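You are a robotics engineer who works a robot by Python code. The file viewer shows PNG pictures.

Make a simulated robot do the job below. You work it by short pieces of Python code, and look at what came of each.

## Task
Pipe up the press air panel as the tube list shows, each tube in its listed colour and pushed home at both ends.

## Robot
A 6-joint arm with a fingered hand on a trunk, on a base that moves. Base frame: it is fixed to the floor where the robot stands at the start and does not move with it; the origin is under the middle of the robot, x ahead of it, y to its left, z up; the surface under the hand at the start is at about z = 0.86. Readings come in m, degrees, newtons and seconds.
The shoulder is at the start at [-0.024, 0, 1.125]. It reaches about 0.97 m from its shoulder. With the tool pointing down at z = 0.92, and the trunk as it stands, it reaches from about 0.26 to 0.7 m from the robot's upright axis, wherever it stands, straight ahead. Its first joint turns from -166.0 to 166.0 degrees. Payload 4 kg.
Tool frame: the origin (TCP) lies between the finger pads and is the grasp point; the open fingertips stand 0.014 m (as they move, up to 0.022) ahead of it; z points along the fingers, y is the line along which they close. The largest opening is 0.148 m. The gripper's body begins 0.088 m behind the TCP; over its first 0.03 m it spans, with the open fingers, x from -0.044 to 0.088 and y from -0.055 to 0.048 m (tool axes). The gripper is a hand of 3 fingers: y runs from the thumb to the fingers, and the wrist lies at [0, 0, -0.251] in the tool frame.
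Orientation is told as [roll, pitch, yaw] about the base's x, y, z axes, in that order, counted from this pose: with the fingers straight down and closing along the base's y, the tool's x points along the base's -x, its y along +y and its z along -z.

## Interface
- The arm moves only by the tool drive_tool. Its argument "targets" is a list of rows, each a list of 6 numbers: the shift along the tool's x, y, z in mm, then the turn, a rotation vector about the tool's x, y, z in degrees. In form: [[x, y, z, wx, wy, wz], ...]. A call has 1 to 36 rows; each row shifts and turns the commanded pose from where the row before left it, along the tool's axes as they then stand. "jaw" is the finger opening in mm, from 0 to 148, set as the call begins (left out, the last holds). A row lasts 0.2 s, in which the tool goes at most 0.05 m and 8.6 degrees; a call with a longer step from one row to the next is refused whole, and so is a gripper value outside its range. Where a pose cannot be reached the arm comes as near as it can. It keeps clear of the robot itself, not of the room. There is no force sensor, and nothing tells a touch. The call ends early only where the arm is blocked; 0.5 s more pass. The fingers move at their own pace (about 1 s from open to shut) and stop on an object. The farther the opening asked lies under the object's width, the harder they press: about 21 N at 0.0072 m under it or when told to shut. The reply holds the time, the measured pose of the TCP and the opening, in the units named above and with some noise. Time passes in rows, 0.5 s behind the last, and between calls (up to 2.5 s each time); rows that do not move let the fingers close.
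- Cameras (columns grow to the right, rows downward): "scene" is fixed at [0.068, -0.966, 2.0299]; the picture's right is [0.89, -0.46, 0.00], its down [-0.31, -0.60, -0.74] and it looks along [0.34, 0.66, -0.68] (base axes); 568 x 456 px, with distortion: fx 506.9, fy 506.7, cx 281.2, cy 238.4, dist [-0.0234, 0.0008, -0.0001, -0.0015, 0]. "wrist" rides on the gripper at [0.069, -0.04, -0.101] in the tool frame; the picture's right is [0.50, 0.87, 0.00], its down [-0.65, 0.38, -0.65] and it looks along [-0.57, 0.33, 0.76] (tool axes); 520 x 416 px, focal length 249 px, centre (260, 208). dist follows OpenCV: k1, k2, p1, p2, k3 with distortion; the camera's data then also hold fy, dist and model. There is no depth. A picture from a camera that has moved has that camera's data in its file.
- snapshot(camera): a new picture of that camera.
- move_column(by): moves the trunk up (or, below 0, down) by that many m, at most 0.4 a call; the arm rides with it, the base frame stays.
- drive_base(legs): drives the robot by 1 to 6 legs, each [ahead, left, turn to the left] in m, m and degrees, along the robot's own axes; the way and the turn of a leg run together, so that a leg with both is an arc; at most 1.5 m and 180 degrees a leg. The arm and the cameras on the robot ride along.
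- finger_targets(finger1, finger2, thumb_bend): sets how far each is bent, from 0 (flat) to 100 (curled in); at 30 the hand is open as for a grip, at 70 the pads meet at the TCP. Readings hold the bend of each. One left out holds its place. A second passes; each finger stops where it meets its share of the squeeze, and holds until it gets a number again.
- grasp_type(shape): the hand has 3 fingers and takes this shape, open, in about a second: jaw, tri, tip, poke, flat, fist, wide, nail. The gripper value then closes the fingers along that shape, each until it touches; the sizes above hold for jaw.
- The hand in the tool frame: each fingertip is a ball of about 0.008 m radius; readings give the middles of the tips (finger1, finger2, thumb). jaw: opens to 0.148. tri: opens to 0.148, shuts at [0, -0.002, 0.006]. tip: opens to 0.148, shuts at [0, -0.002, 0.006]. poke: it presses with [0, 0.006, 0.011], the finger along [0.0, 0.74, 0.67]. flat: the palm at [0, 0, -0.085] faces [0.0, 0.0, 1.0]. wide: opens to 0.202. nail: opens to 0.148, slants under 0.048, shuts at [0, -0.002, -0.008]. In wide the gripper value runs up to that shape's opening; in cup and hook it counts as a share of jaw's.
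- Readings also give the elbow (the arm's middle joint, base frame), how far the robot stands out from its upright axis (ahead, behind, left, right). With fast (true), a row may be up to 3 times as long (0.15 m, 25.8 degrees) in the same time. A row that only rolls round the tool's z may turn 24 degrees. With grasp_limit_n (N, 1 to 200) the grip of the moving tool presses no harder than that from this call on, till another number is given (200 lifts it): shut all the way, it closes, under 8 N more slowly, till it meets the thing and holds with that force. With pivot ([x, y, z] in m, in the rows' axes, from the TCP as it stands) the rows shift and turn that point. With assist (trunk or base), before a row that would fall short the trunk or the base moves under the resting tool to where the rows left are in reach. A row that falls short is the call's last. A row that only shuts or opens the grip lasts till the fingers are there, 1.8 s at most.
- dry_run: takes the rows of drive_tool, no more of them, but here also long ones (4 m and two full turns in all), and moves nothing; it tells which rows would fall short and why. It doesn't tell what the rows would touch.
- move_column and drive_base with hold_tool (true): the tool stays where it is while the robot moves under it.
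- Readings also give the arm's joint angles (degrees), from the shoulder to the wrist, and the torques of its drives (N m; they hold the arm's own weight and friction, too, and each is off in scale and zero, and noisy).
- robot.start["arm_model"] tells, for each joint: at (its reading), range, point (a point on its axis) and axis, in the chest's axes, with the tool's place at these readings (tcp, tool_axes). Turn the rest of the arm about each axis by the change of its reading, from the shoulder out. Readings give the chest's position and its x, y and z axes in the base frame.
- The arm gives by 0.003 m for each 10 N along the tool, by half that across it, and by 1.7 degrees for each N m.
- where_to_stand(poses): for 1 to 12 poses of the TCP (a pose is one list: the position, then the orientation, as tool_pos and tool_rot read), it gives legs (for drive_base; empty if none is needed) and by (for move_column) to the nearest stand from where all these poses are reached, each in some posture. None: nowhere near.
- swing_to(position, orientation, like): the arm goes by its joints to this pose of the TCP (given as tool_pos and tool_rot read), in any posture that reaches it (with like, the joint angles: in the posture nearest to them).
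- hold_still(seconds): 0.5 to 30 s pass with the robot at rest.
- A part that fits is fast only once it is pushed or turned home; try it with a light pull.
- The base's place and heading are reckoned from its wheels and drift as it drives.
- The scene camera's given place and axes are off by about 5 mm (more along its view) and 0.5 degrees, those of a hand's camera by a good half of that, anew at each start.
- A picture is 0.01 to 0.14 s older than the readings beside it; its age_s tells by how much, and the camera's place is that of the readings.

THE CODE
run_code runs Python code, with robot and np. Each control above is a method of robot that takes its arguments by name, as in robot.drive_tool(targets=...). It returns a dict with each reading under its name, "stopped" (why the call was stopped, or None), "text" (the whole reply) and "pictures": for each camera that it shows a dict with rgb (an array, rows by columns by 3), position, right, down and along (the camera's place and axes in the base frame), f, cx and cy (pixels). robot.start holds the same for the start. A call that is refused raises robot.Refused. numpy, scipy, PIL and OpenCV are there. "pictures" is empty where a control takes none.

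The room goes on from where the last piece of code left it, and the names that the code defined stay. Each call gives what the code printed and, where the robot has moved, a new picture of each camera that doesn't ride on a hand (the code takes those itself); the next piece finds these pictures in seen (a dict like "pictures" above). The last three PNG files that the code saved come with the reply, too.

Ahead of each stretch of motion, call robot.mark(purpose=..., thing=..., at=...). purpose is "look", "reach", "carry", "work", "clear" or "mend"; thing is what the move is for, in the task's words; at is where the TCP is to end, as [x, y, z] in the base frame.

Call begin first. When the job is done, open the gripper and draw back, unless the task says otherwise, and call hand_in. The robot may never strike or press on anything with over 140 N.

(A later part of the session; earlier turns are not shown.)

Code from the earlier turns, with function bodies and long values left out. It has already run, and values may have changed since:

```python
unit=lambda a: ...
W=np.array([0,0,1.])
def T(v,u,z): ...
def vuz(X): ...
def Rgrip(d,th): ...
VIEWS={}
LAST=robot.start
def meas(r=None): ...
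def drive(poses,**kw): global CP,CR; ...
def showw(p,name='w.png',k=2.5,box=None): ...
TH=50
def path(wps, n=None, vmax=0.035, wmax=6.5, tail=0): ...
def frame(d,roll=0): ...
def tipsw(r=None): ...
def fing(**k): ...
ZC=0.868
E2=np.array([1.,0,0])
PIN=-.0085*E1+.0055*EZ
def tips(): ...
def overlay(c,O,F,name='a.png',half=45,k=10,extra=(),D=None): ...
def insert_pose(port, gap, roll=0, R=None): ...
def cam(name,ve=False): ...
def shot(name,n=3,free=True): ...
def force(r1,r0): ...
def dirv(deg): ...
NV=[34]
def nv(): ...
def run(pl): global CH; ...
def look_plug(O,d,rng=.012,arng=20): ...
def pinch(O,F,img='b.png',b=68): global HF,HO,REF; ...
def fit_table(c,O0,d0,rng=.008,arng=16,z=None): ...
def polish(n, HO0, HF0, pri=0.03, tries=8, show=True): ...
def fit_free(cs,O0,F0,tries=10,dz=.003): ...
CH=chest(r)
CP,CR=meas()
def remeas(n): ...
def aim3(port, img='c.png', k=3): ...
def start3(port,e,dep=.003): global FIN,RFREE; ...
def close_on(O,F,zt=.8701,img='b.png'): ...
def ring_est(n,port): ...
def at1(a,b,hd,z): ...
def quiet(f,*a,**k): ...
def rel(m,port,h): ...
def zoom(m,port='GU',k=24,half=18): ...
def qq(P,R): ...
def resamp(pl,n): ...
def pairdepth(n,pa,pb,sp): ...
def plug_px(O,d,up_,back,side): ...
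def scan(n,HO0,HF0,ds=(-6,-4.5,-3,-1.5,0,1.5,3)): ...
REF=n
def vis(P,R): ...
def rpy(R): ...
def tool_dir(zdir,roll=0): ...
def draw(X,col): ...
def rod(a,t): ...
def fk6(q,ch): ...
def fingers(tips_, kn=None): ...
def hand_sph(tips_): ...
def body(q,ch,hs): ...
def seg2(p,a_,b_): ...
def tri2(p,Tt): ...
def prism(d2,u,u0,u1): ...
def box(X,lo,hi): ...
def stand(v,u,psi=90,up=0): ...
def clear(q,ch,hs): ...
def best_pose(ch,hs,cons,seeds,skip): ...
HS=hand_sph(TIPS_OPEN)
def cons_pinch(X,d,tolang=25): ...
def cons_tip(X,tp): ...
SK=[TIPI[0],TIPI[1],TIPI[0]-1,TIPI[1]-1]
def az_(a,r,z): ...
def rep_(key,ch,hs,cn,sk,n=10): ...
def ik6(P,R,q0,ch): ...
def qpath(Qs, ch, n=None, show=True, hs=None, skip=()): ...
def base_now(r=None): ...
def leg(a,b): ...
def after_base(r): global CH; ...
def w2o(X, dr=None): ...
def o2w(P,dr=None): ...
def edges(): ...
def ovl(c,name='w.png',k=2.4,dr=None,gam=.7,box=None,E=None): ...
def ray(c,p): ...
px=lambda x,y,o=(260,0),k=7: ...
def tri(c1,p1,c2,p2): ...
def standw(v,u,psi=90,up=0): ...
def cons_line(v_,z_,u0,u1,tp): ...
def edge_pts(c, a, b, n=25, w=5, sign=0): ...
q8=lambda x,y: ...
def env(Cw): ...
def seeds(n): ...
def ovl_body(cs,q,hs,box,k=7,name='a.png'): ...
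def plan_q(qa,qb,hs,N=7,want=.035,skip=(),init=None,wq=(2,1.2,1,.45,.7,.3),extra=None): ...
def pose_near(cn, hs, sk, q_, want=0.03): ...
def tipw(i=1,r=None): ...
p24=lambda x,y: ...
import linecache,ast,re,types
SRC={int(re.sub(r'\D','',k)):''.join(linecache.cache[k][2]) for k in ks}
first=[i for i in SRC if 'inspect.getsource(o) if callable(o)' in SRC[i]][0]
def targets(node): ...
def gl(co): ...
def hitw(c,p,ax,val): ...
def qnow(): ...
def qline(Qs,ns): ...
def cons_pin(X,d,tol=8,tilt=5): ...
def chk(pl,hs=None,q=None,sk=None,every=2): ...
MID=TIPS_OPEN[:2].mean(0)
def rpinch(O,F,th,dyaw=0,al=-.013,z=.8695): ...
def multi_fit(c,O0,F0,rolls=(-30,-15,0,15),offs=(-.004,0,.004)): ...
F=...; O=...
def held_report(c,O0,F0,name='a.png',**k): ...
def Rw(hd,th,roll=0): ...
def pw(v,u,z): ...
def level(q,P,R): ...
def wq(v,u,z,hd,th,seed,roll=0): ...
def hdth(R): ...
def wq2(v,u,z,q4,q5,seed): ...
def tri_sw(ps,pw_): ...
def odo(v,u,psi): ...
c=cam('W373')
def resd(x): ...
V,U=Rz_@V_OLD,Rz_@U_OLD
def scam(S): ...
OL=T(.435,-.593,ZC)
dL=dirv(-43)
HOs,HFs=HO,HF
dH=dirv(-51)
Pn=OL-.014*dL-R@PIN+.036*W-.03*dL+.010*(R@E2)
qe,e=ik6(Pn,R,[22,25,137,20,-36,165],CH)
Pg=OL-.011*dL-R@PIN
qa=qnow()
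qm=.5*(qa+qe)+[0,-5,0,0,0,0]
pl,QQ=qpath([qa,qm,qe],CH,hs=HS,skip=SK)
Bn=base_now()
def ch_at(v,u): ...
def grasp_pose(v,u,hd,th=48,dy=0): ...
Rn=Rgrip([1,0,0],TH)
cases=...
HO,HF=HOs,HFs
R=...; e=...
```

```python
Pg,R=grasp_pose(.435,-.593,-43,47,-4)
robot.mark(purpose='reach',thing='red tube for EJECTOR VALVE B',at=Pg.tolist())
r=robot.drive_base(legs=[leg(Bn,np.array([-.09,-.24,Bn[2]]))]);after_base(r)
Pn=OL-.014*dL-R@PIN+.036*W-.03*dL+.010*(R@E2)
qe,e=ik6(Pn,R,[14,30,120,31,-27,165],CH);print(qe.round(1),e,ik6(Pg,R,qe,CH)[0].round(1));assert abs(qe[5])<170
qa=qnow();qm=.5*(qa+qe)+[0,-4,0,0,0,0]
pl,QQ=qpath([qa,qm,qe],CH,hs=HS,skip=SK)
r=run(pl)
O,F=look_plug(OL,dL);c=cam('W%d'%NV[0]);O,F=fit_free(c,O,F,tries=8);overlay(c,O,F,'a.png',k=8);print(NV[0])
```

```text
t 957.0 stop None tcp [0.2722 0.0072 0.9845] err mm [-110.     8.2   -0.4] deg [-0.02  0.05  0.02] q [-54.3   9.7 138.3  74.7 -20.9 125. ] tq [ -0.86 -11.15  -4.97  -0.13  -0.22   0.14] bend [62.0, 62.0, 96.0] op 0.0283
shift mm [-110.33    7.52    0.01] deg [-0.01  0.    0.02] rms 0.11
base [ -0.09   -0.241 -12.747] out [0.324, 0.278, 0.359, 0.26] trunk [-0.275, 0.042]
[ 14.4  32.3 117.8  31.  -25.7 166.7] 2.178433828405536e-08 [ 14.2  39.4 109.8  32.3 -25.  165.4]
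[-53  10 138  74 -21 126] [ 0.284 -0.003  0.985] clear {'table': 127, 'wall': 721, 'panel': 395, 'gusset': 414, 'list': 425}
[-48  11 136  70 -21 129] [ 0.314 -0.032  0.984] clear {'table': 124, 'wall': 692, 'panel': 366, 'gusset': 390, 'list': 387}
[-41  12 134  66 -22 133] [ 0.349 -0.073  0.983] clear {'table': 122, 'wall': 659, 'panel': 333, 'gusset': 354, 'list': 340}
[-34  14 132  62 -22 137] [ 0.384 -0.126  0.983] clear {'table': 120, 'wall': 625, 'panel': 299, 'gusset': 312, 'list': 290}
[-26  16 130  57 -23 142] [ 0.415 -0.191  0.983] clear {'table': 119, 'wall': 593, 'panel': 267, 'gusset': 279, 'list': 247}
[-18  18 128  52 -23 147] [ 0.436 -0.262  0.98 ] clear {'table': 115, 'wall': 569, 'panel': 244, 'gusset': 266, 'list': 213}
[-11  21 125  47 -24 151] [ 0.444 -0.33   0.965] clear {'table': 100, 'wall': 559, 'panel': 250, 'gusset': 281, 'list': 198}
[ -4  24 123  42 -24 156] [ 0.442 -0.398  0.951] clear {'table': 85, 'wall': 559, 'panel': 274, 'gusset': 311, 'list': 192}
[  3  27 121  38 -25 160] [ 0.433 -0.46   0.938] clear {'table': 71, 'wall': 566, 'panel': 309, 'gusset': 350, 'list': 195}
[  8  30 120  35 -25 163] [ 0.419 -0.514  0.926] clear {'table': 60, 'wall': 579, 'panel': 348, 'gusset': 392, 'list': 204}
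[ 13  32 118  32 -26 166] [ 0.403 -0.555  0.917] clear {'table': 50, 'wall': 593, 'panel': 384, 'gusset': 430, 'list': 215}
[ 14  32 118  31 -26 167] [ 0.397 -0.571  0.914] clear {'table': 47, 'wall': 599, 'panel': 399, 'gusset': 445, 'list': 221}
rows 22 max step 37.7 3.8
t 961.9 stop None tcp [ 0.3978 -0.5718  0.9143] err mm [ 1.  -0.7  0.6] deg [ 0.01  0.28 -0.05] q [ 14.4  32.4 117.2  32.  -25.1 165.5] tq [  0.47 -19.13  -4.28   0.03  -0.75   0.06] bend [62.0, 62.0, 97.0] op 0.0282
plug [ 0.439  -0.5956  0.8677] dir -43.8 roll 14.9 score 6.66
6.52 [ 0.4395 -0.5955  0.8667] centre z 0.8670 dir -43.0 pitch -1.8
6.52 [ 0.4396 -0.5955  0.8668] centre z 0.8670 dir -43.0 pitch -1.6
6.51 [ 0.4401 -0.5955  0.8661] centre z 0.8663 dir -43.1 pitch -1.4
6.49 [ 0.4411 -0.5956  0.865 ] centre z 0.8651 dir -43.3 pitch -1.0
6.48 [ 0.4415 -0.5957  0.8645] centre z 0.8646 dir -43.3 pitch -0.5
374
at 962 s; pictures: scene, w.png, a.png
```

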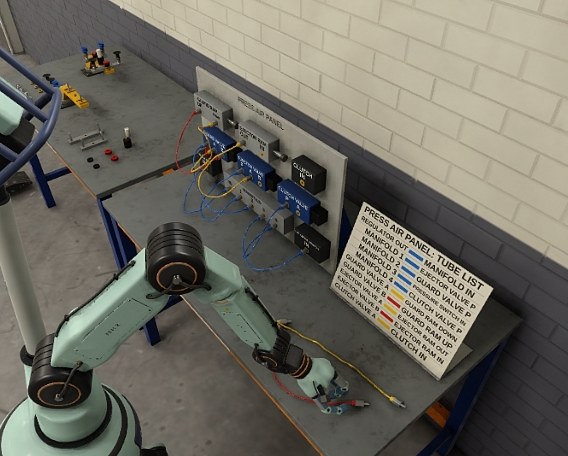

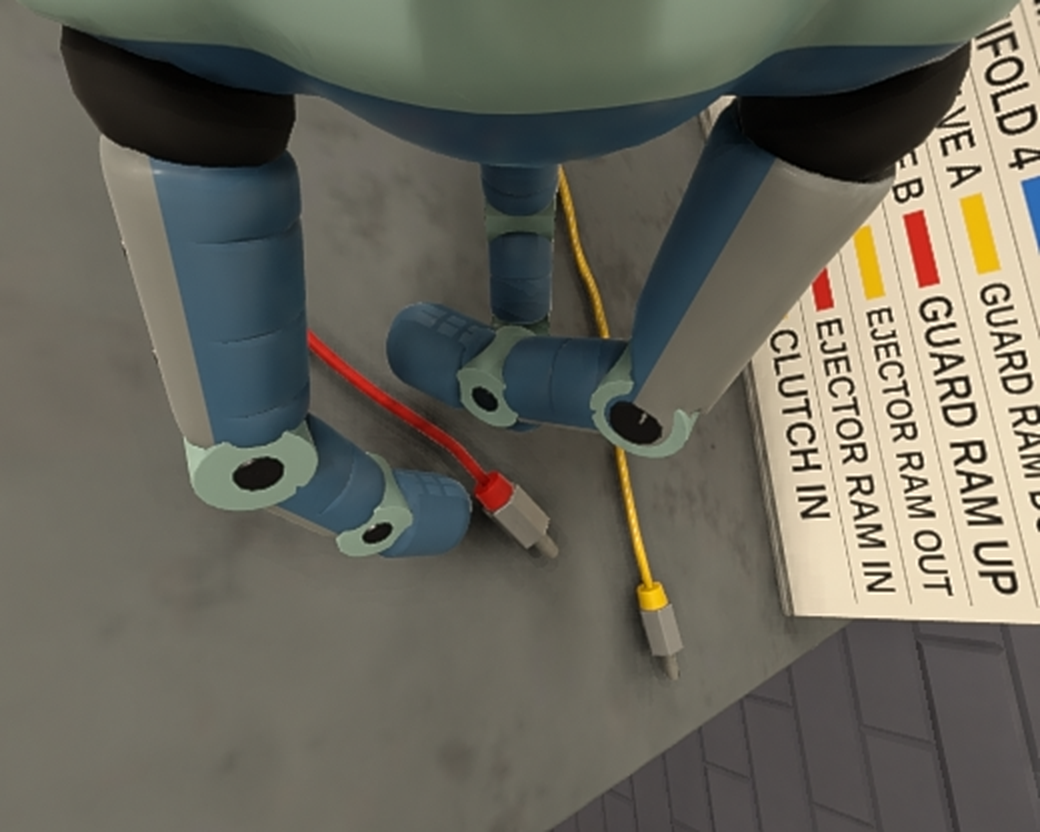

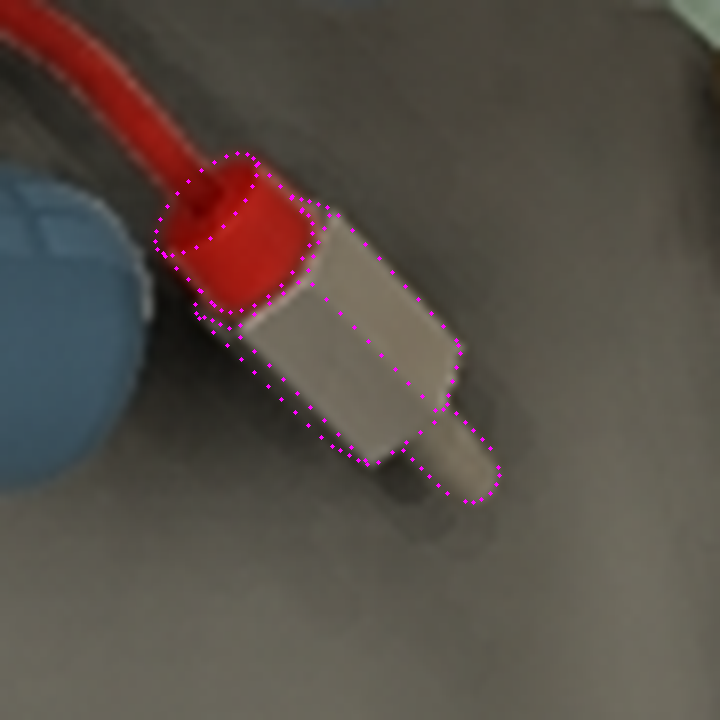

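```python
O=T(.439,-.5956,ZC);d=dirv(-43.5);R=Rgrip(dirv(-45),48);Pg=O-.0112*d-R@MID;Pg[2]=.8695-(R@MID)[2];Pg=Pg+.5*(CP-meas()[0])
pl=path([(Pg+.02*W-.004*d+.002*(R@E2),R,2.2),(Pg,R,2.3)]);chk(pl[-1:])
r0=LAST;r=run(pl);tips()
n=nv();shot(n,5,free=False);c=cam(n);O4,F4=fit_table(c,O,d,.004,8);overlay(c,O4,F4,'a.png');Fd=frame(unit(F4[:,0]*[1,1,0]));print('tips rel',np.round((tipsw()[:2]-O4)@Fd*1000,1).tolist(),force(r,r0))
```

```text
[ 15  40 110  27 -26 169] [ 0.43  -0.59   0.881]  [ 14 564 390 434 182]
t 963.5 stop None tcp [ 0.4323 -0.5892  0.8801] err mm [-0.   0.9 -1.2] deg [-0.28  0.   -0.15] q [ 14.7  39.9 109.5  27.5 -25.9 168.1] tq [  0.75 -20.08  -4.21  -0.05  -0.78   0.1 ] bend [62.0, 62.0, 96.0] op 0.0282
tips [[-10.9, 19.8, 5.6], [-10.9, -19.9, 5.8], [-25.8, 0.4, -28.9]] world [[0.416, -0.601, 0.8683], [0.4443, -0.5731, 0.868], [0.4046, -0.562, 0.8801]]
plug [ 0.4382 -0.5956  0.8677] dir -44.5 roll 11.8 score 6.61
tips rel [[-12.0, -19.4, 0.6], [-11.4, 20.3, 0.3]] [-0.825   0.6001  1.202 ]
at 965 s; pictures: scene, a.png
```

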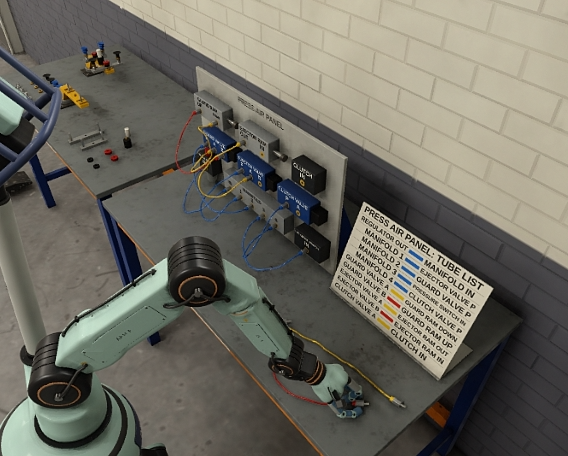

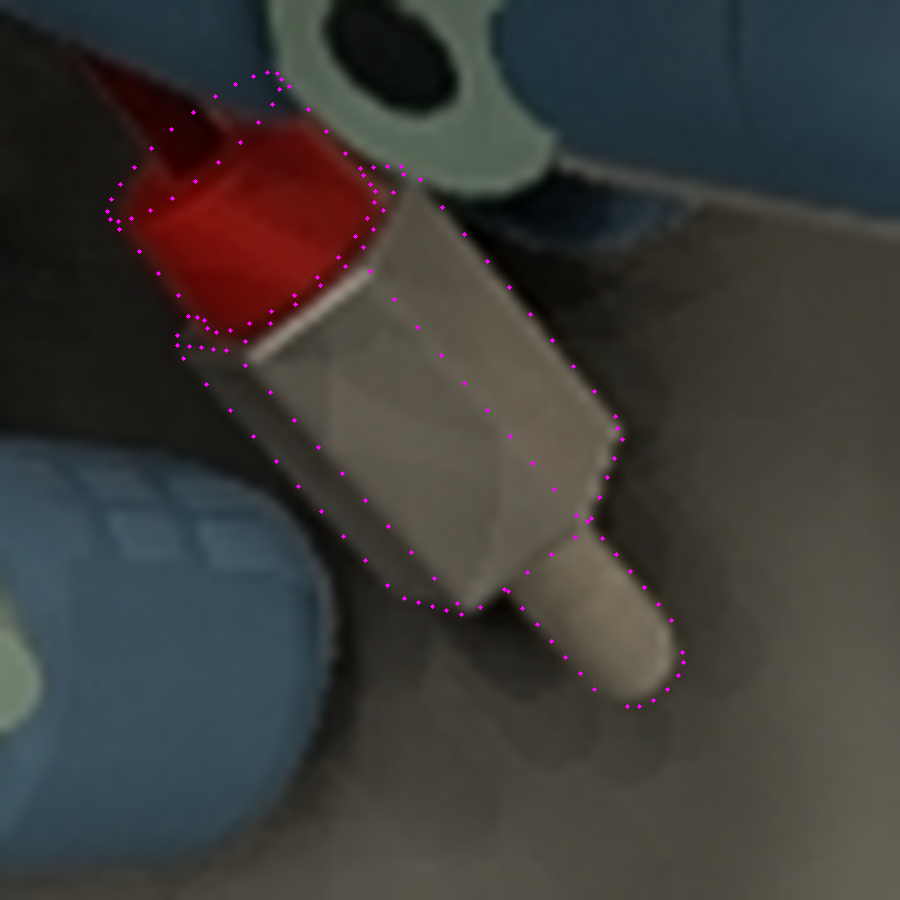

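```python
def do_pinch(O4,F4,zt=.8683):
    Fd=frame(unit(F4[:,0]*[1,1,0]));z1=meas()[0][2];r0=fing(finger1=65,finger2=65)
    zm=np.mean([z1,meas()[0][2]]);t=np.mean(LAST['fingertips'][:2],0);z=zm+(CR@t)[2];dz=min(0,max(-.004,zt-z));print(z,dz)
    if dz<-.0004: r=drive([(CP+.65*dz*W,CR),(CP+dz*W,CR)]);print('settled',np.round((tipsw()[:2]-O4)@Fd*1000,1).tolist(),force(r,r0))
    pinch(O4+.002*Fd[:,0],F4,'b.png')
do_pinch(O4,F4)
robot.mark(purpose='carry',thing='red tube to EJECTOR VALVE B',at=insert_pose('EB',.013,-3)[0].tolist())
r=run(path([(CP+.012*W,CR,1.5),(CP+.04*W+.006*U,CR,2)]));tips()
n=nv();shot(n,8);c=cam(n);sh=np.mean(LAST['fingertips'][:2],0)-np.mean(VIEWS[REF]['r']['fingertips'][:2],0);h=polish(n,HO+sh,HF,pri=.05);P,R=c['T'];overlay(c,P+R@h[0],R@h[1],'a.png')
```

```text
t 966.2 stop None tcp [ 0.4321 -0.5893  0.88  ] err mm [-0.1  0.8 -1.3] deg [-0.28  0.   -0.15] q [ 14.7  40.  109.5  27.5 -25.9 168.2] tq [  0.53 -20.84  -4.86   0.01  -0.74   0.09] bend [65.0, 64.0, 96.0] op 0.0265
tips [[-7.5, 15.3, 5.1], [-9.0, -15.8, 6.2], [-26.3, 0.3, -30.0]] world [[0.4204, -0.5992, 0.8711], [0.4423, -0.5772, 0.8691], [0.4038, -0.5612, 0.8804]]
0.870138467263884 -0.001838467263884036
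t 967.0 stop None tcp [ 0.4324 -0.5901  0.8795] err mm [ 0.1 -0.1  0. ] deg [-0.28  0.   -0.15] q [ 14.7  40.1 109.5  27.4 -26.  168.3] tq [  0.74 -20.61  -4.54   0.01  -0.71   0.09] bend [65.0, 65.0, 96.0] op 0.0277
settled [[-9.5, -15.0, 1.0], [-9.8, 15.6, 0.4]] [-0.3191 -0.0795 -0.1523]
t 968.1 stop None tcp [ 0.4325 -0.5902  0.8795] err mm [ 0.2 -0.2  0. ] deg [-0.28  0.   -0.15] q [ 14.7  40.1 109.5  27.4 -26.  168.3] tq [  0.59 -20.64  -4.26  -0.01  -0.62   0.08] bend [66.0, 65.0, 97.0] op 0.0289
tips [[-5.6, 13.8, 7.4], [-5.4, -14.4, 7.9], [-24.3, 0.3, -28.6]] world [[0.4239, -0.6013, 0.8704], [0.4443, -0.5817, 0.8702], [0.4058, -0.5638, 0.8804]]
tip distance 28.2
held: score 7.44 pitch up 0.4 yaw left 0.8 roll 6.7; pinch in plug frame [-12.4   0.3   4.5] tip(tool) [ 8.1 -0.9 30.5] spread [0.2, 0.2, 0.6, 1.3]
t 969.5 stop None tcp [ 0.4329 -0.583   0.9202] err mm [0.6 1.1 0.7] deg [-0.21  0.07 -0.05] q [ 14.2  34.5 111.2  32.5 -22.8 163.1] tq [  0.74 -19.73  -5.21   0.07  -0.75   0.08] bend [66.0, 65.0, 97.0] op 0.0287
tips [[-7.2, 11.1, 8.3], [-6.3, -13.6, 8.2], [-24.3, 0.3, -28.6]] world [[0.4259, -0.5918, 0.9093], [0.4438, -0.5747, 0.91], [0.4061, -0.5566, 0.9212]]
 7.08 pitch -1.9 yaw 0.8 [-13.   -0.2   5.1] [ 5.8 -1.9 32.5]
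 7.08 pitch -0.0 yaw -0.4 [-12.9  -0.7   5.7] [ 6.  -1.7 32.4]
 7.08 pitch -0.1 yaw -0.4 [-12.9  -0.7   5.7] [ 6.  -1.7 32.4]
 7.07 pitch -0.1 yaw -0.4 [-12.9  -0.7   5.7] [ 6.  -1.7 32.4]
at 969 s; pictures: scene, b.png, a.png
```

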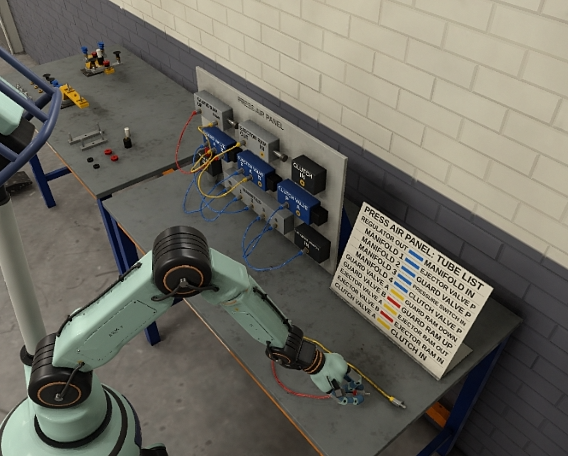

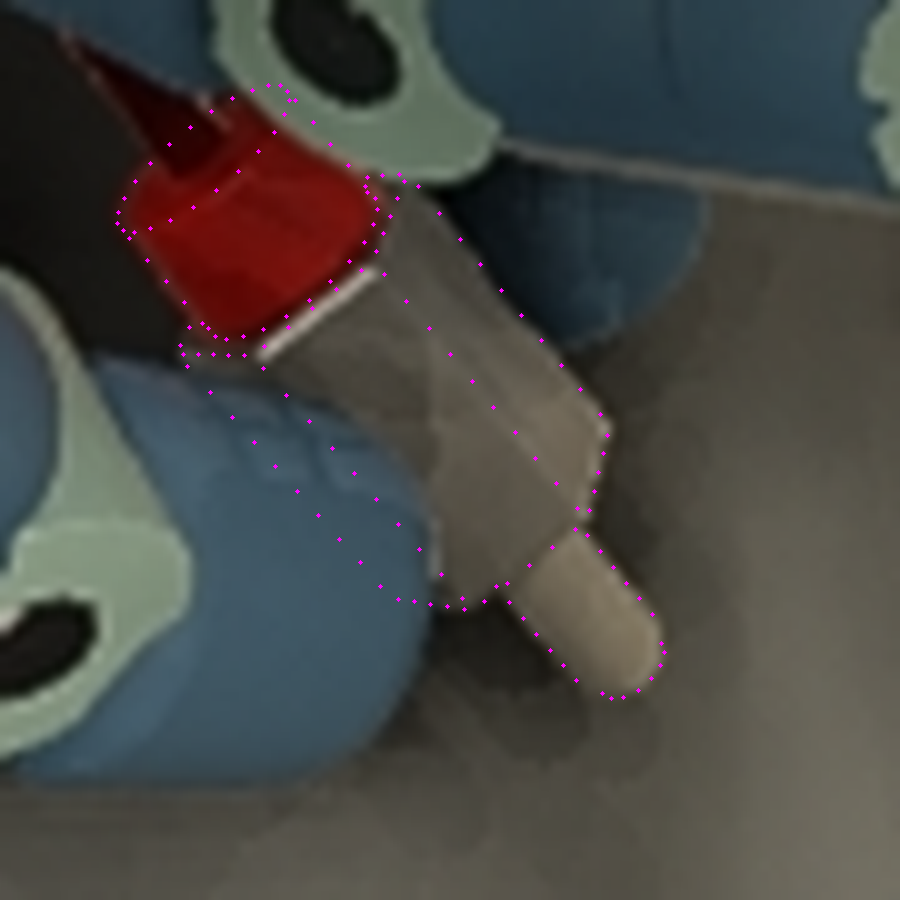

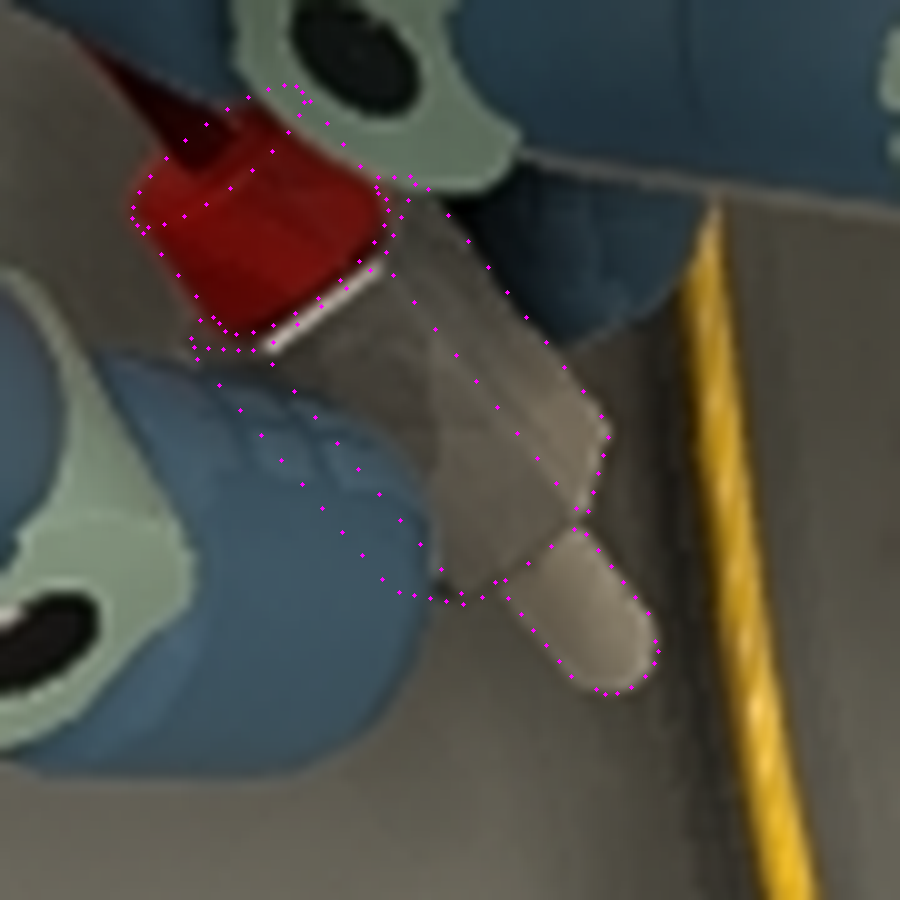

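```python
robot.mark(purpose='mend',thing='red tube: grip the plug lower',at=(CP-.042*W).tolist())
P0_=CP.copy();R=CR
r=run([(P0_-h_*W,R) for h_ in(.008,.022,.034,.039)]);tips()
r0=fing(finger1=63.7,finger2=63.7)
n=nv();shot(n,5,free=False);c=cam(n);P,R_=c['T'];O4,F4=fit_table(c,P+R_@h[0],R_@h[1][:,0],.005,8,z=.8665);overlay(c,O4,F4,'a.png');Fd=frame(unit(F4[:,0]*[1,1,0]));rel_=(tipsw()[:2]-O4)@Fd;print('tips rel',np.round(rel_*1000,1).tolist())
m=rel_.mean(0);dl=Fd@np.array([-.0112-m[0],-m[1],0]);dz=.8672-tipsw()[:2,2].mean();print(np.round(vuz(dl)*1000,1),dz)
r=drive([(CP+.8*dl+.3*dz*W,CR),(CP+dl+.8*dz*W,CR),(CP+dl+dz*W,CR)]);tips();print(force(r,r0),np.round((tipsw()[:2]-O4)@Fd*1000,1).tolist())
```

```text
t 970.7 stop None tcp [ 0.4302 -0.5828  0.8802] err mm [-2.1  1.3 -0.3] deg [-0.28  0.   -0.15] q [ 14.1  39.6 110.5  28.  -26.7 168.2] tq [  0.69 -19.75  -4.11  -0.06  -0.5    0.12] bend [66.0, 65.0, 95.0] op 0.0286
tips [[-7.2, 11.1, 8.3], [-6.3, -13.6, 8.2], [-26.2, 0.0, -28.1]] world [[0.4232, -0.5916, 0.8693], [0.4411, -0.5745, 0.87], [0.4031, -0.5555, 0.8794]]
t 971.9 stop None tcp [ 0.43   -0.5827  0.88  ] err mm [-2.3  1.3 -0.5] deg [-0.28  0.   -0.15] q [ 14.1  39.6 110.5  28.1 -26.6 168.1] tq [  0.63 -20.53  -4.11  -0.03  -0.59   0.11] bend [65.0, 63.0, 96.0] op 0.0296
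tips [[-8.6, 13.2, 9.4], [-7.7, -17.3, 9.0], [-26.2, 0.0, -28.1]] world [[0.4215, -0.593, 0.8674], [0.4433, -0.5717, 0.8682], [0.4029, -0.5555, 0.8792]]
plug [ 0.4433 -0.5908  0.8665] dir -41.0 roll 11.6 score 6.71
tips rel [[-15.1, -16.0, 0.9], [-12.6, 14.4, 1.7]]
[ 2.5 -1.1  0. ] -0.0005851904145459663
t 973.0 stop None tcp [ 0.4345 -0.5853  0.88  ] err mm [-0.2 -0.2  0.1] deg [-0.28  0.   -0.15] q [ 14.1  40.  109.6  28.5 -26.2 167.6] tq [  0.64 -19.89  -4.44  -0.01  -0.49   0.07] bend [65.0, 64.0, 97.0] op 0.0283
tips [[-8.3, 13.3, 7.9], [-7.7, -17.2, 7.1], [-24.5, 0.6, -28.6]] world [[0.4253, -0.595, 0.8686], [0.4468, -0.5734, 0.8695], [0.4076, -0.5591, 0.8808]]
[ 1.2902 -0.9681 -1.8026] [[-10.8, -15.0, 2.1], [-8.8, 15.5, 3.0]]
at 973 s; pictures: scene, a.png
```

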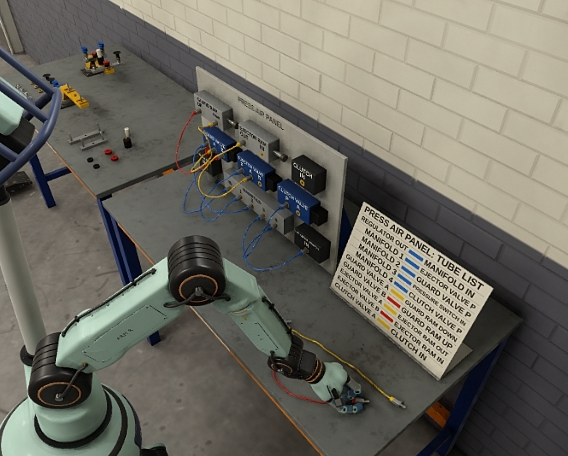

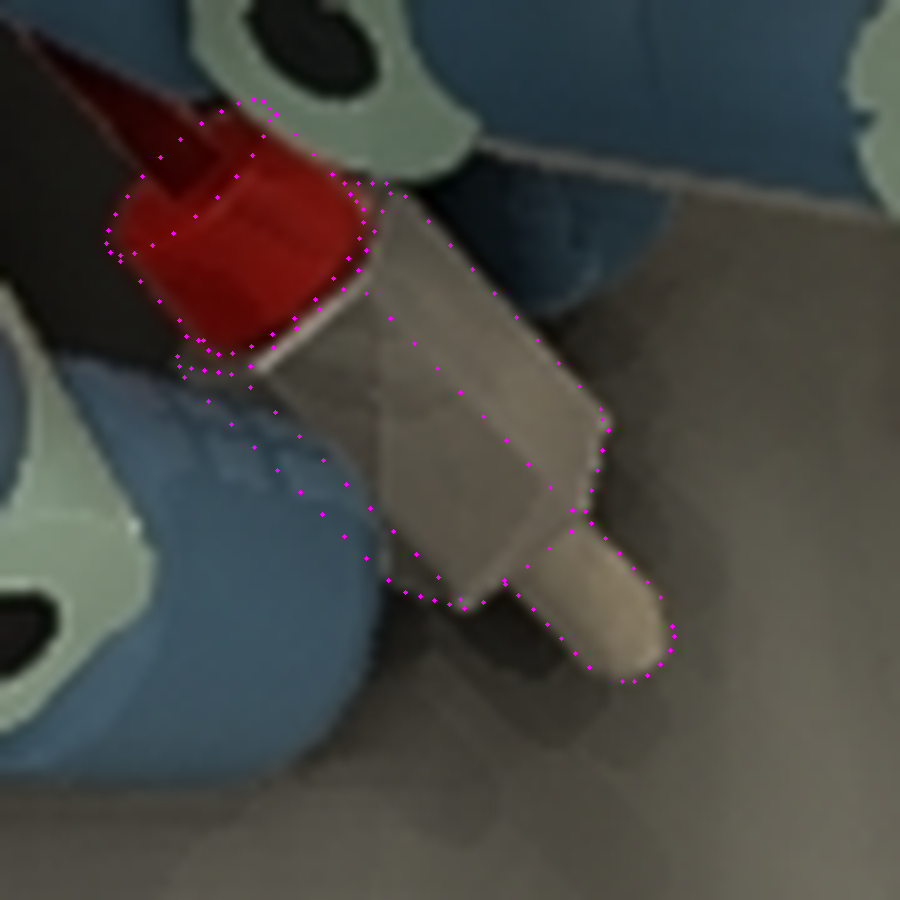

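```python
r=drive([(CP-.001*W,CR),(CP-.0015*W,CR)]);tips();print(force(r,r0))
n=nv();shot(n,6,free=False);c=cam(n);O4,F4=fit_table(c,O4,F4[:,0],.005,8,z=.8668);Fd=frame(unit(F4[:,0]*[1,1,0]));print('tips rel',np.round((tipsw()[:2]-O4)@Fd*1000,1).tolist())
O5,F5=fit_free(c,O4,F4,tries=8,dz=.002);overlay(c,O5,F5,'a.png');print('tips rel',np.round((tipsw()[:2]-O5)@Fd*1000,1).tolist())
```

```text
t 974.0 stop None tcp [ 0.4341 -0.5856  0.8801] err mm [-0.7 -0.4  1.7] deg [-0.28  0.   -0.15] q [ 14.2  40.1 109.7  28.3 -26.4 167.8] tq [  0.22 -18.99  -3.48   0.06  -0.17   0.09] bend [63.0, 65.0, 96.0] op 0.0295
tips [[-9.3, 17.7, 6.7], [-9.8, -12.9, 5.5], [-26.1, -0.4, -28.7]] world [[0.4207, -0.5972, 0.8688], [0.4415, -0.5748, 0.8691], [0.407, -0.5578, 0.8798]]
[ 0.0431  0.2563 -2.1345]
plug [ 0.4371 -0.5948  0.8668] dir -37.2 roll 32.8 score 7.48
tips rel [[-11.6, -11.9, 2.0], [-8.6, 18.6, 2.3]]
7.11 [ 0.4373 -0.5948  0.8666] centre z 0.8665 dir -37.3 pitch 0.6
7.11 [ 0.4374 -0.5948  0.8664] centre z 0.8663 dir -37.4 pitch 0.7
7.11 [ 0.4374 -0.5948  0.8664] centre z 0.8663 dir -37.4 pitch 0.6
7.11 [ 0.4374 -0.5948  0.8664] centre z 0.8663 dir -37.4 pitch 0.6
7.11 [ 0.4372 -0.5948  0.8667] centre z 0.8666 dir -37.3 pitch 0.5
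tips rel [[-11.8, -12.0, 2.2], [-8.8, 18.5, 2.5]]
at 975 s; pictures: scene, a.png
```

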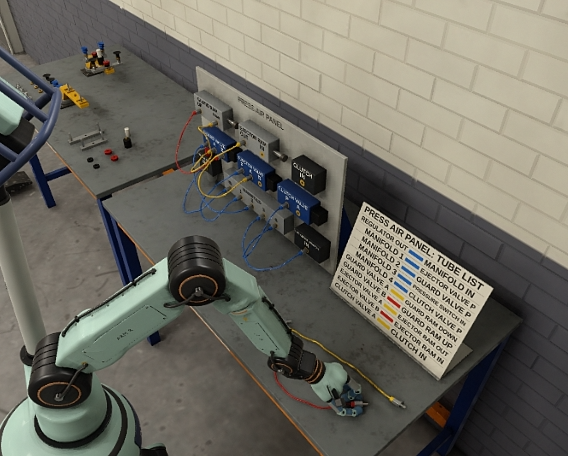

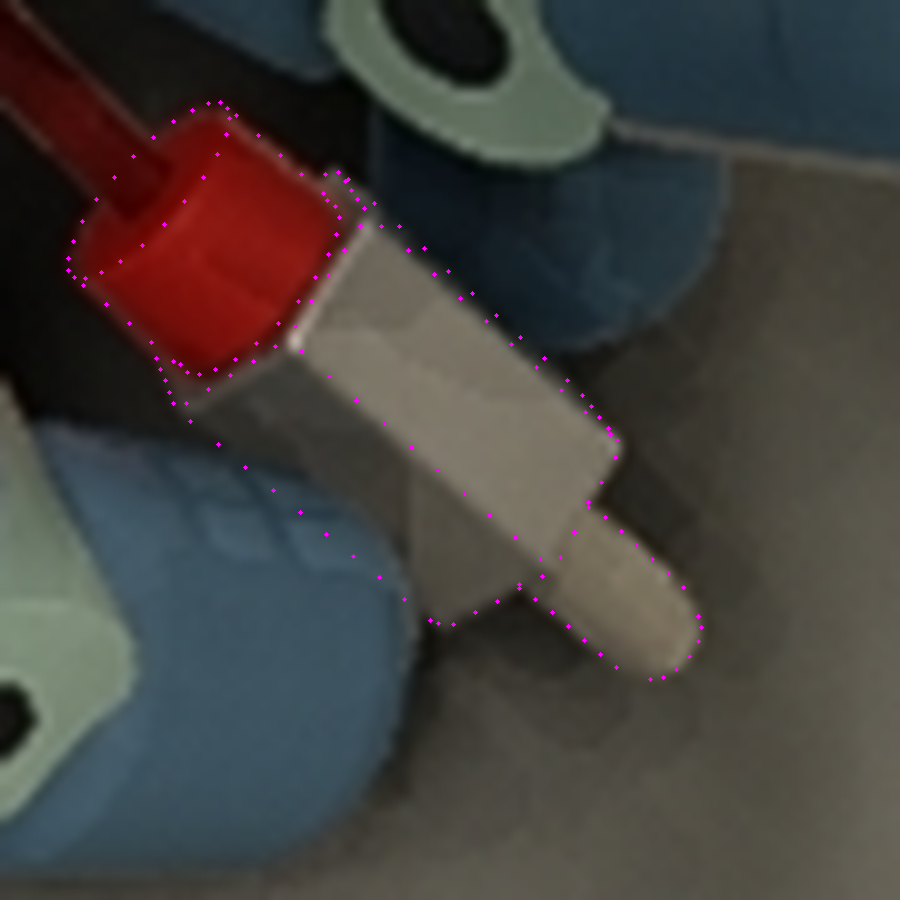

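```python
pinch(O5+.002*Fd[:,0]+.001*Fd[:,1]-.001*W,F5,'b.png')
robot.mark(purpose='carry',thing='red tube to EJECTOR VALVE B',at=insert_pose('EB',.013,-3)[0].tolist())
r=run(path([(CP+.012*W,CR,1.5),(CP+.04*W+.006*U,CR,2)]));tips()
n=nv();shot(n,8);c=cam(n);sh=np.mean(LAST['fingertips'][:2],0)-np.mean(VIEWS[REF]['r']['fingertips'][:2],0);h=polish(n,HO+sh,HF,pri=.05);P,R=c['T'];overlay(c,P+R@h[0],R@h[1],'a.png')
```

```text
t 976.4 stop None tcp [ 0.4344 -0.5843  0.88  ] err mm [-0.3  0.9  1.6] deg [-0.28 -0.14 -0.15] q [ 14.1  40.2 109.6  28.1 -26.4 168. ] tq [  0.93 -18.54  -2.86   0.25  -0.02   0.04] bend [63.0, 67.0, 96.0] op 0.0303
tips [[-6.3, 18.3, 8.0], [-7.2, -8.3, 7.9], [-25.0, 0.2, -29.2]] world [[0.4227, -0.5985, 0.87], [0.4411, -0.5793, 0.8694], [0.4072, -0.5572, 0.8808]]
tip distance 26.6
held: score 8.07 pitch up 4.0 yaw left 0.2 roll 31.7; pinch in plug frame [-11.    0.9   6. ] tip(tool) [ 6.5  2.5 29.7] spread [0.3, 0.3, 0.9, 1.5]
t 977.9 stop None tcp [ 0.4342 -0.5784  0.9174] err mm [-0.6  0.7 -1. ] deg [-0.28  0.   -0.15] q [ 13.6  34.9 111.2  33.2 -23.3 162.8] tq [  0.77 -19.75  -5.07   0.05  -0.66   0.05] bend [67.0, 70.0, 97.0] op 0.0254
tips [[-8.6, 10.9, 6.2], [-7.5, -3.3, 6.1], [-25.0, 0.2, -29.2]] world [[0.4256, -0.5854, 0.9069], [0.4362, -0.5758, 0.9077], [0.4069, -0.5513, 0.9182]]
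 2.91 pitch 4.2 yaw 4.2 [-12.   -1.1   9. ] [ 3.4  0.8 30.8]
 2.87 pitch 4.6 yaw 3.3 [-11.7  -0.9   8.6] [ 3.7  1.5 30.2]
 2.80 pitch 6.9 yaw 0.9 [-9.4 -0.2  0.1] [ 8.8  3.3 22.1]
 2.75 pitch 3.0 yaw 1.2 [-9.9 -0.6  4.2] [ 5.   2.7 26.3]
at 978 s; pictures: scene, b.png, a.png
```

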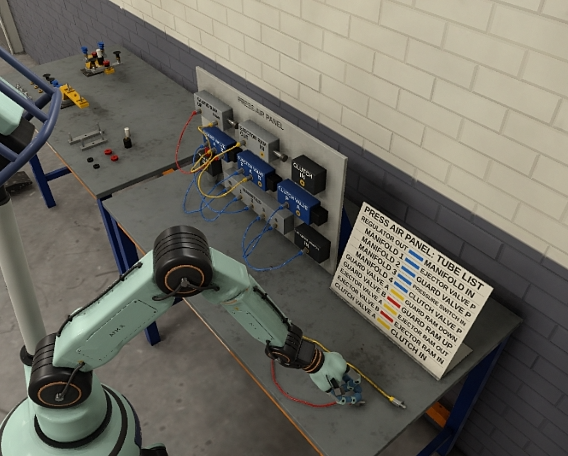

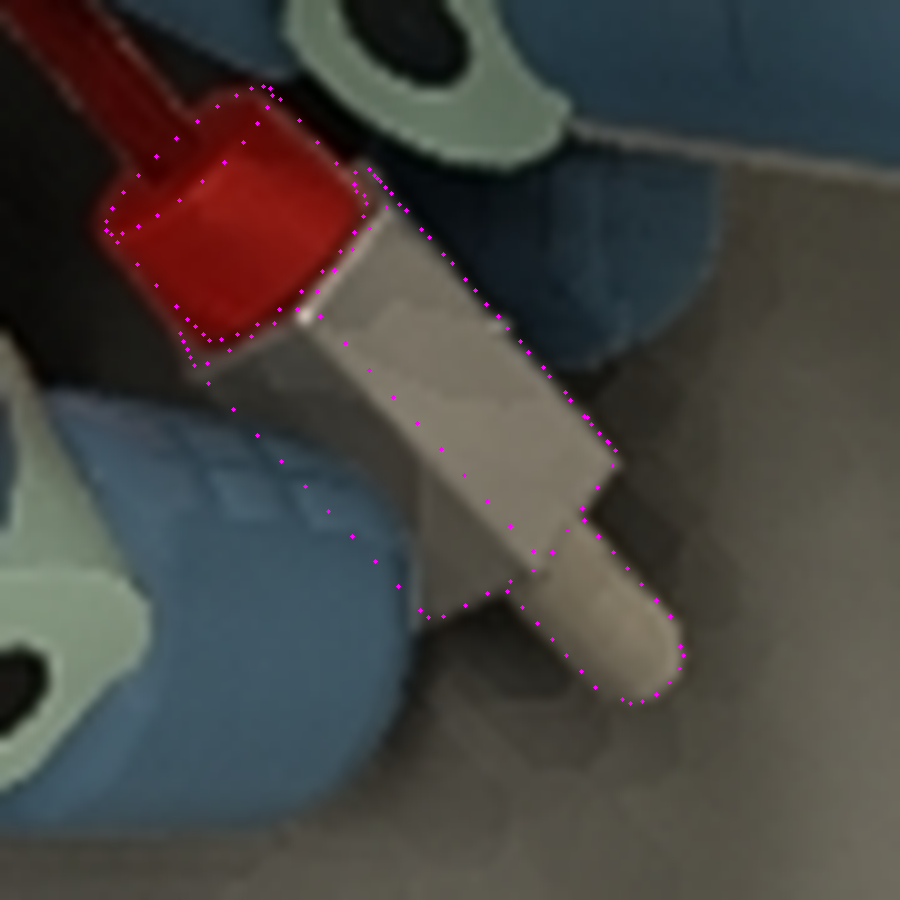

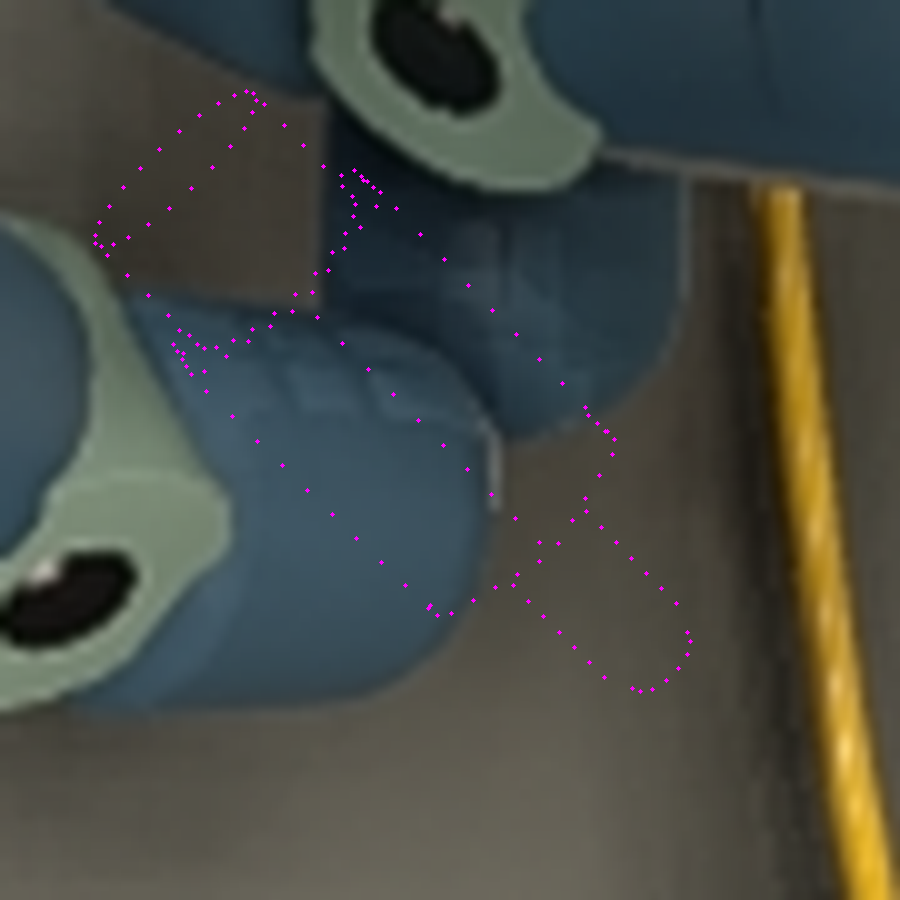

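```python
robot.mark(purpose='mend',thing='red tube: grip the plug anew',at=(CP-.038*W).tolist())
r=fing(finger1=62,finger2=62)
n=nv();shot(n,8);c=cam(n);showw(c,k=2)
O4,F4=fit_table(c,O5,F5[:,0],.012,16,z=.867);O5,F5=fit_free(c,O4,F4,tries=8,dz=.002);overlay(c,O5,F5,'a.png')
print([(i,re.findall(r'grasp_limit_n=[\d.]+',SRC[i])) for i in SRC if 'grasp_limit_n' in SRC[i] and i<first])
# earlier pinches on the bench: tip readings
for k_,v_ in VIEWS.items():
    r_=v_.get('r')
    if r_ and 'fingertips' in r_ and k_[0]=='W' and int(k_[1:])<333:
        t=np.array(r_['fingertips']);g_=np.linalg.norm(t[0]-t[1]);tw=tipsw(r_)
        if g_<.0298 and tw[:2,2].mean()<.875 and tw[:2,2].mean()>.85: print(k_,'th %.0f'%np.degrees(np.arccos(-meas(r_)[1][2,2])),'gap %.1f'%(g_*1000),'z',tw[:2,2].round(4),np.round(t[:2]*1000,1).tolist())
```

```text
t 979.2 stop None tcp [ 0.4342 -0.5786  0.9173] err mm [-0.5  0.6 -1.1] deg [-0.28  0.   -0.15] q [ 13.6  34.9 111.2  33.2 -23.3 162.8] tq [  0.62 -20.05  -5.    -0.04  -0.73   0.06] bend [62.0, 62.0, 96.0] op 0.0296
tips [[-10.9, 19.3, 6.3], [-11.1, -19.2, 5.5], [-26.2, -0.2, -31.3]] world [[0.4187, -0.5904, 0.905], [0.4455, -0.5627, 0.9053], [0.4056, -0.5495, 0.9186]]
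plug [ 0.428  -0.5769  0.867 ] dir -20.4 roll 15.3 score 4.07
3.97 [ 0.4297 -0.5736  0.8598] centre z 0.8618 dir -11.4 pitch -11.3
3.93 [ 0.4274 -0.5764  0.8642] centre z 0.8655 dir -20.2 pitch -7.2
3.90 [ 0.4293 -0.5752  0.862 ] centre z 0.8631 dir -17.3 pitch -6.1
3.88 [ 0.4256 -0.5766  0.8667] centre z 0.8682 dir -20.7 pitch -8.1
3.86 [ 0.4281 -0.5768  0.864 ] centre z 0.8651 dir -20.2 pitch -6.3
[]
W22 th 50 gap 26.0 z [0.8718 0.872 ] [[12.5, 5.0, 8.2], [-13.5, 5.5, 7.3]]
W35 th 50 gap 25.8 z [0.8761 0.8682] [[8.8, 1.5, 5.0], [-15.8, 7.7, 9.7]]
W36 th 50 gap 28.1 z [0.8705 0.8788] [[19.5, 8.0, 6.7], [-7.1, -0.6, 3.9]]
W38 th 50 gap 26.4 z [0.8723 0.8688] [[12.5, 4.4, 7.6], [-13.6, 8.5, 8.0]]
W47 th 50 gap 25.2 z [0.8712 0.8709] [[12.6, 7.3, 8.4], [-12.6, 7.3, 8.8]]
W56 th 50 gap 25.8 z [0.8732 0.8729] [[12.9, 5.1, 6.9], [-12.9, 5.7, 6.6]]
W65 th 50 gap 27.8 z [0.8693 0.8729] [[19.5, 8.6, 8.4], [-8.0, 6.2, 5.5]]
W69 th 50 gap 26.7 z [0.8697 0.869 ] [[14.1, 6.6, 7.5], [-12.6, 6.7, 8.5]]
W80 th 50 gap 27.6 z [0.8697 0.8738] [[18.5, 6.6, 8.4], [-8.7, 4.4, 4.3]]
W83 th 50 gap 27.1 z [0.8689 0.8709] [[15.1, 8.0, 8.1], [-11.9, 5.9, 7.3]]
W90 th 50 gap 25.7 z [0.8708 0.8698] [[13.0, 5.4, 8.8], [-12.7, 6.5, 9.1]]
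W102 th 50 gap 28.8 z [0.8695 0.8697] [[14.4, 9.3, 7.3], [-14.4, 9.5, 7.0]]
W115 th 50 gap 26.3 z [0.8699 0.8701] [[13.0, 7.9, 7.4], [-13.3, 7.1, 8.0]]
W136 th 50 gap 27.4 z [0.8678 0.8681] [[14.4, 7.6, 7.6], [-13.0, 6.7, 8.2]]
W149 th 50 gap 26.9 z [0.8698 0.8696] [[13.8, 5.9, 8.7], [-13.1, 6.5, 8.3]]
W161 th 50 gap 26.7 z [0.8691 0.8689] [[13.2, 5.9, 8.4], [-13.5, 5.8, 8.8]]
W172 th 50 gap 26.8 z [0.8708 0.8715] [[13.6, 6.4, 7.8], [-13.2, 5.6, 7.7]]
W183 th 50 gap 26.9 z [0.8704 0.8717] [[14.5, 5.7, 9.1], [-12.4, 5.0, 7.9]]
W199 th 50 gap 29.2 z [0.8687 0.8681] [[14.3, 6.5, 7.4], [-14.9, 6.2, 8.6]]
W204 th 50 gap 24.7 z [0.8721 0.8687] [[12.7, 7.4, 6.9], [-11.3, 13.2, 5.3]]
W205 th 50 gap 24.7 z [0.8721 0.8687] [[12.7, 7.4, 6.9], [-11.3, 13.2, 5.3]]
W206 th 50 gap 24.7 z [0.8721 0.8687] [[12.7, 7.4, 6.9], [-11.3, 13.2, 5.3]]
W224 th 50 gap 29.4 z [0.868  0.8679] [[14.1, 8.4, 7.7], [-15.3, 8.4, 7.9]]
W239 th 50 gap 27.3 z [0.8714 0.8684] [[12.0, 3.6, 7.1], [-15.1, 6.1, 8.7]]
W246 th 50 gap 26.7 z [0.8697 0.8692] [[12.8, 7.0, 7.5], [-13.9, 7.3, 7.7]]
W247 th 50 gap 26.7 z [0.8697 0.8692] [[12.8, 7.0, 7.5], [-13.9, 7.3, 7.7]]
W277 th 50 gap 26.6 z [0.8712 0.8712] [[13.5, 6.1, 8.1], [-13.1, 6.0, 8.1]]
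W278 th 50 gap 26.0 z [0.8703 0.872 ] [[12.6, 7.6, 7.1], [-13.3, 5.5, 6.7]]
W279 th 50 gap 26.0 z [0.8703 0.872 ] [[12.6, 7.6, 7.1], [-13.3, 5.5, 6.7]]
W282 th 50 gap 25.3 z [0.8679 0.8679] [[12.8, 5.9, 7.9], [-12.5, 6.2, 7.5]]
W308 th 47 gap 28.4 z [0.8682 0.8686] [[12.5, 3.5, 10.3], [-15.8, 5.1, 8.0]]
W309 th 47 gap 28.4 z [0.8682 0.8686] [[12.5, 3.5, 10.3], [-15.8, 5.1, 8.0]]
W313 th 48 gap 27.4 z [0.8684 0.8675] [[13.1, 6.5, 7.6], [-14.3, 7.2, 8.1]]
at 979 s; pictures: scene, w.png, a.png
```

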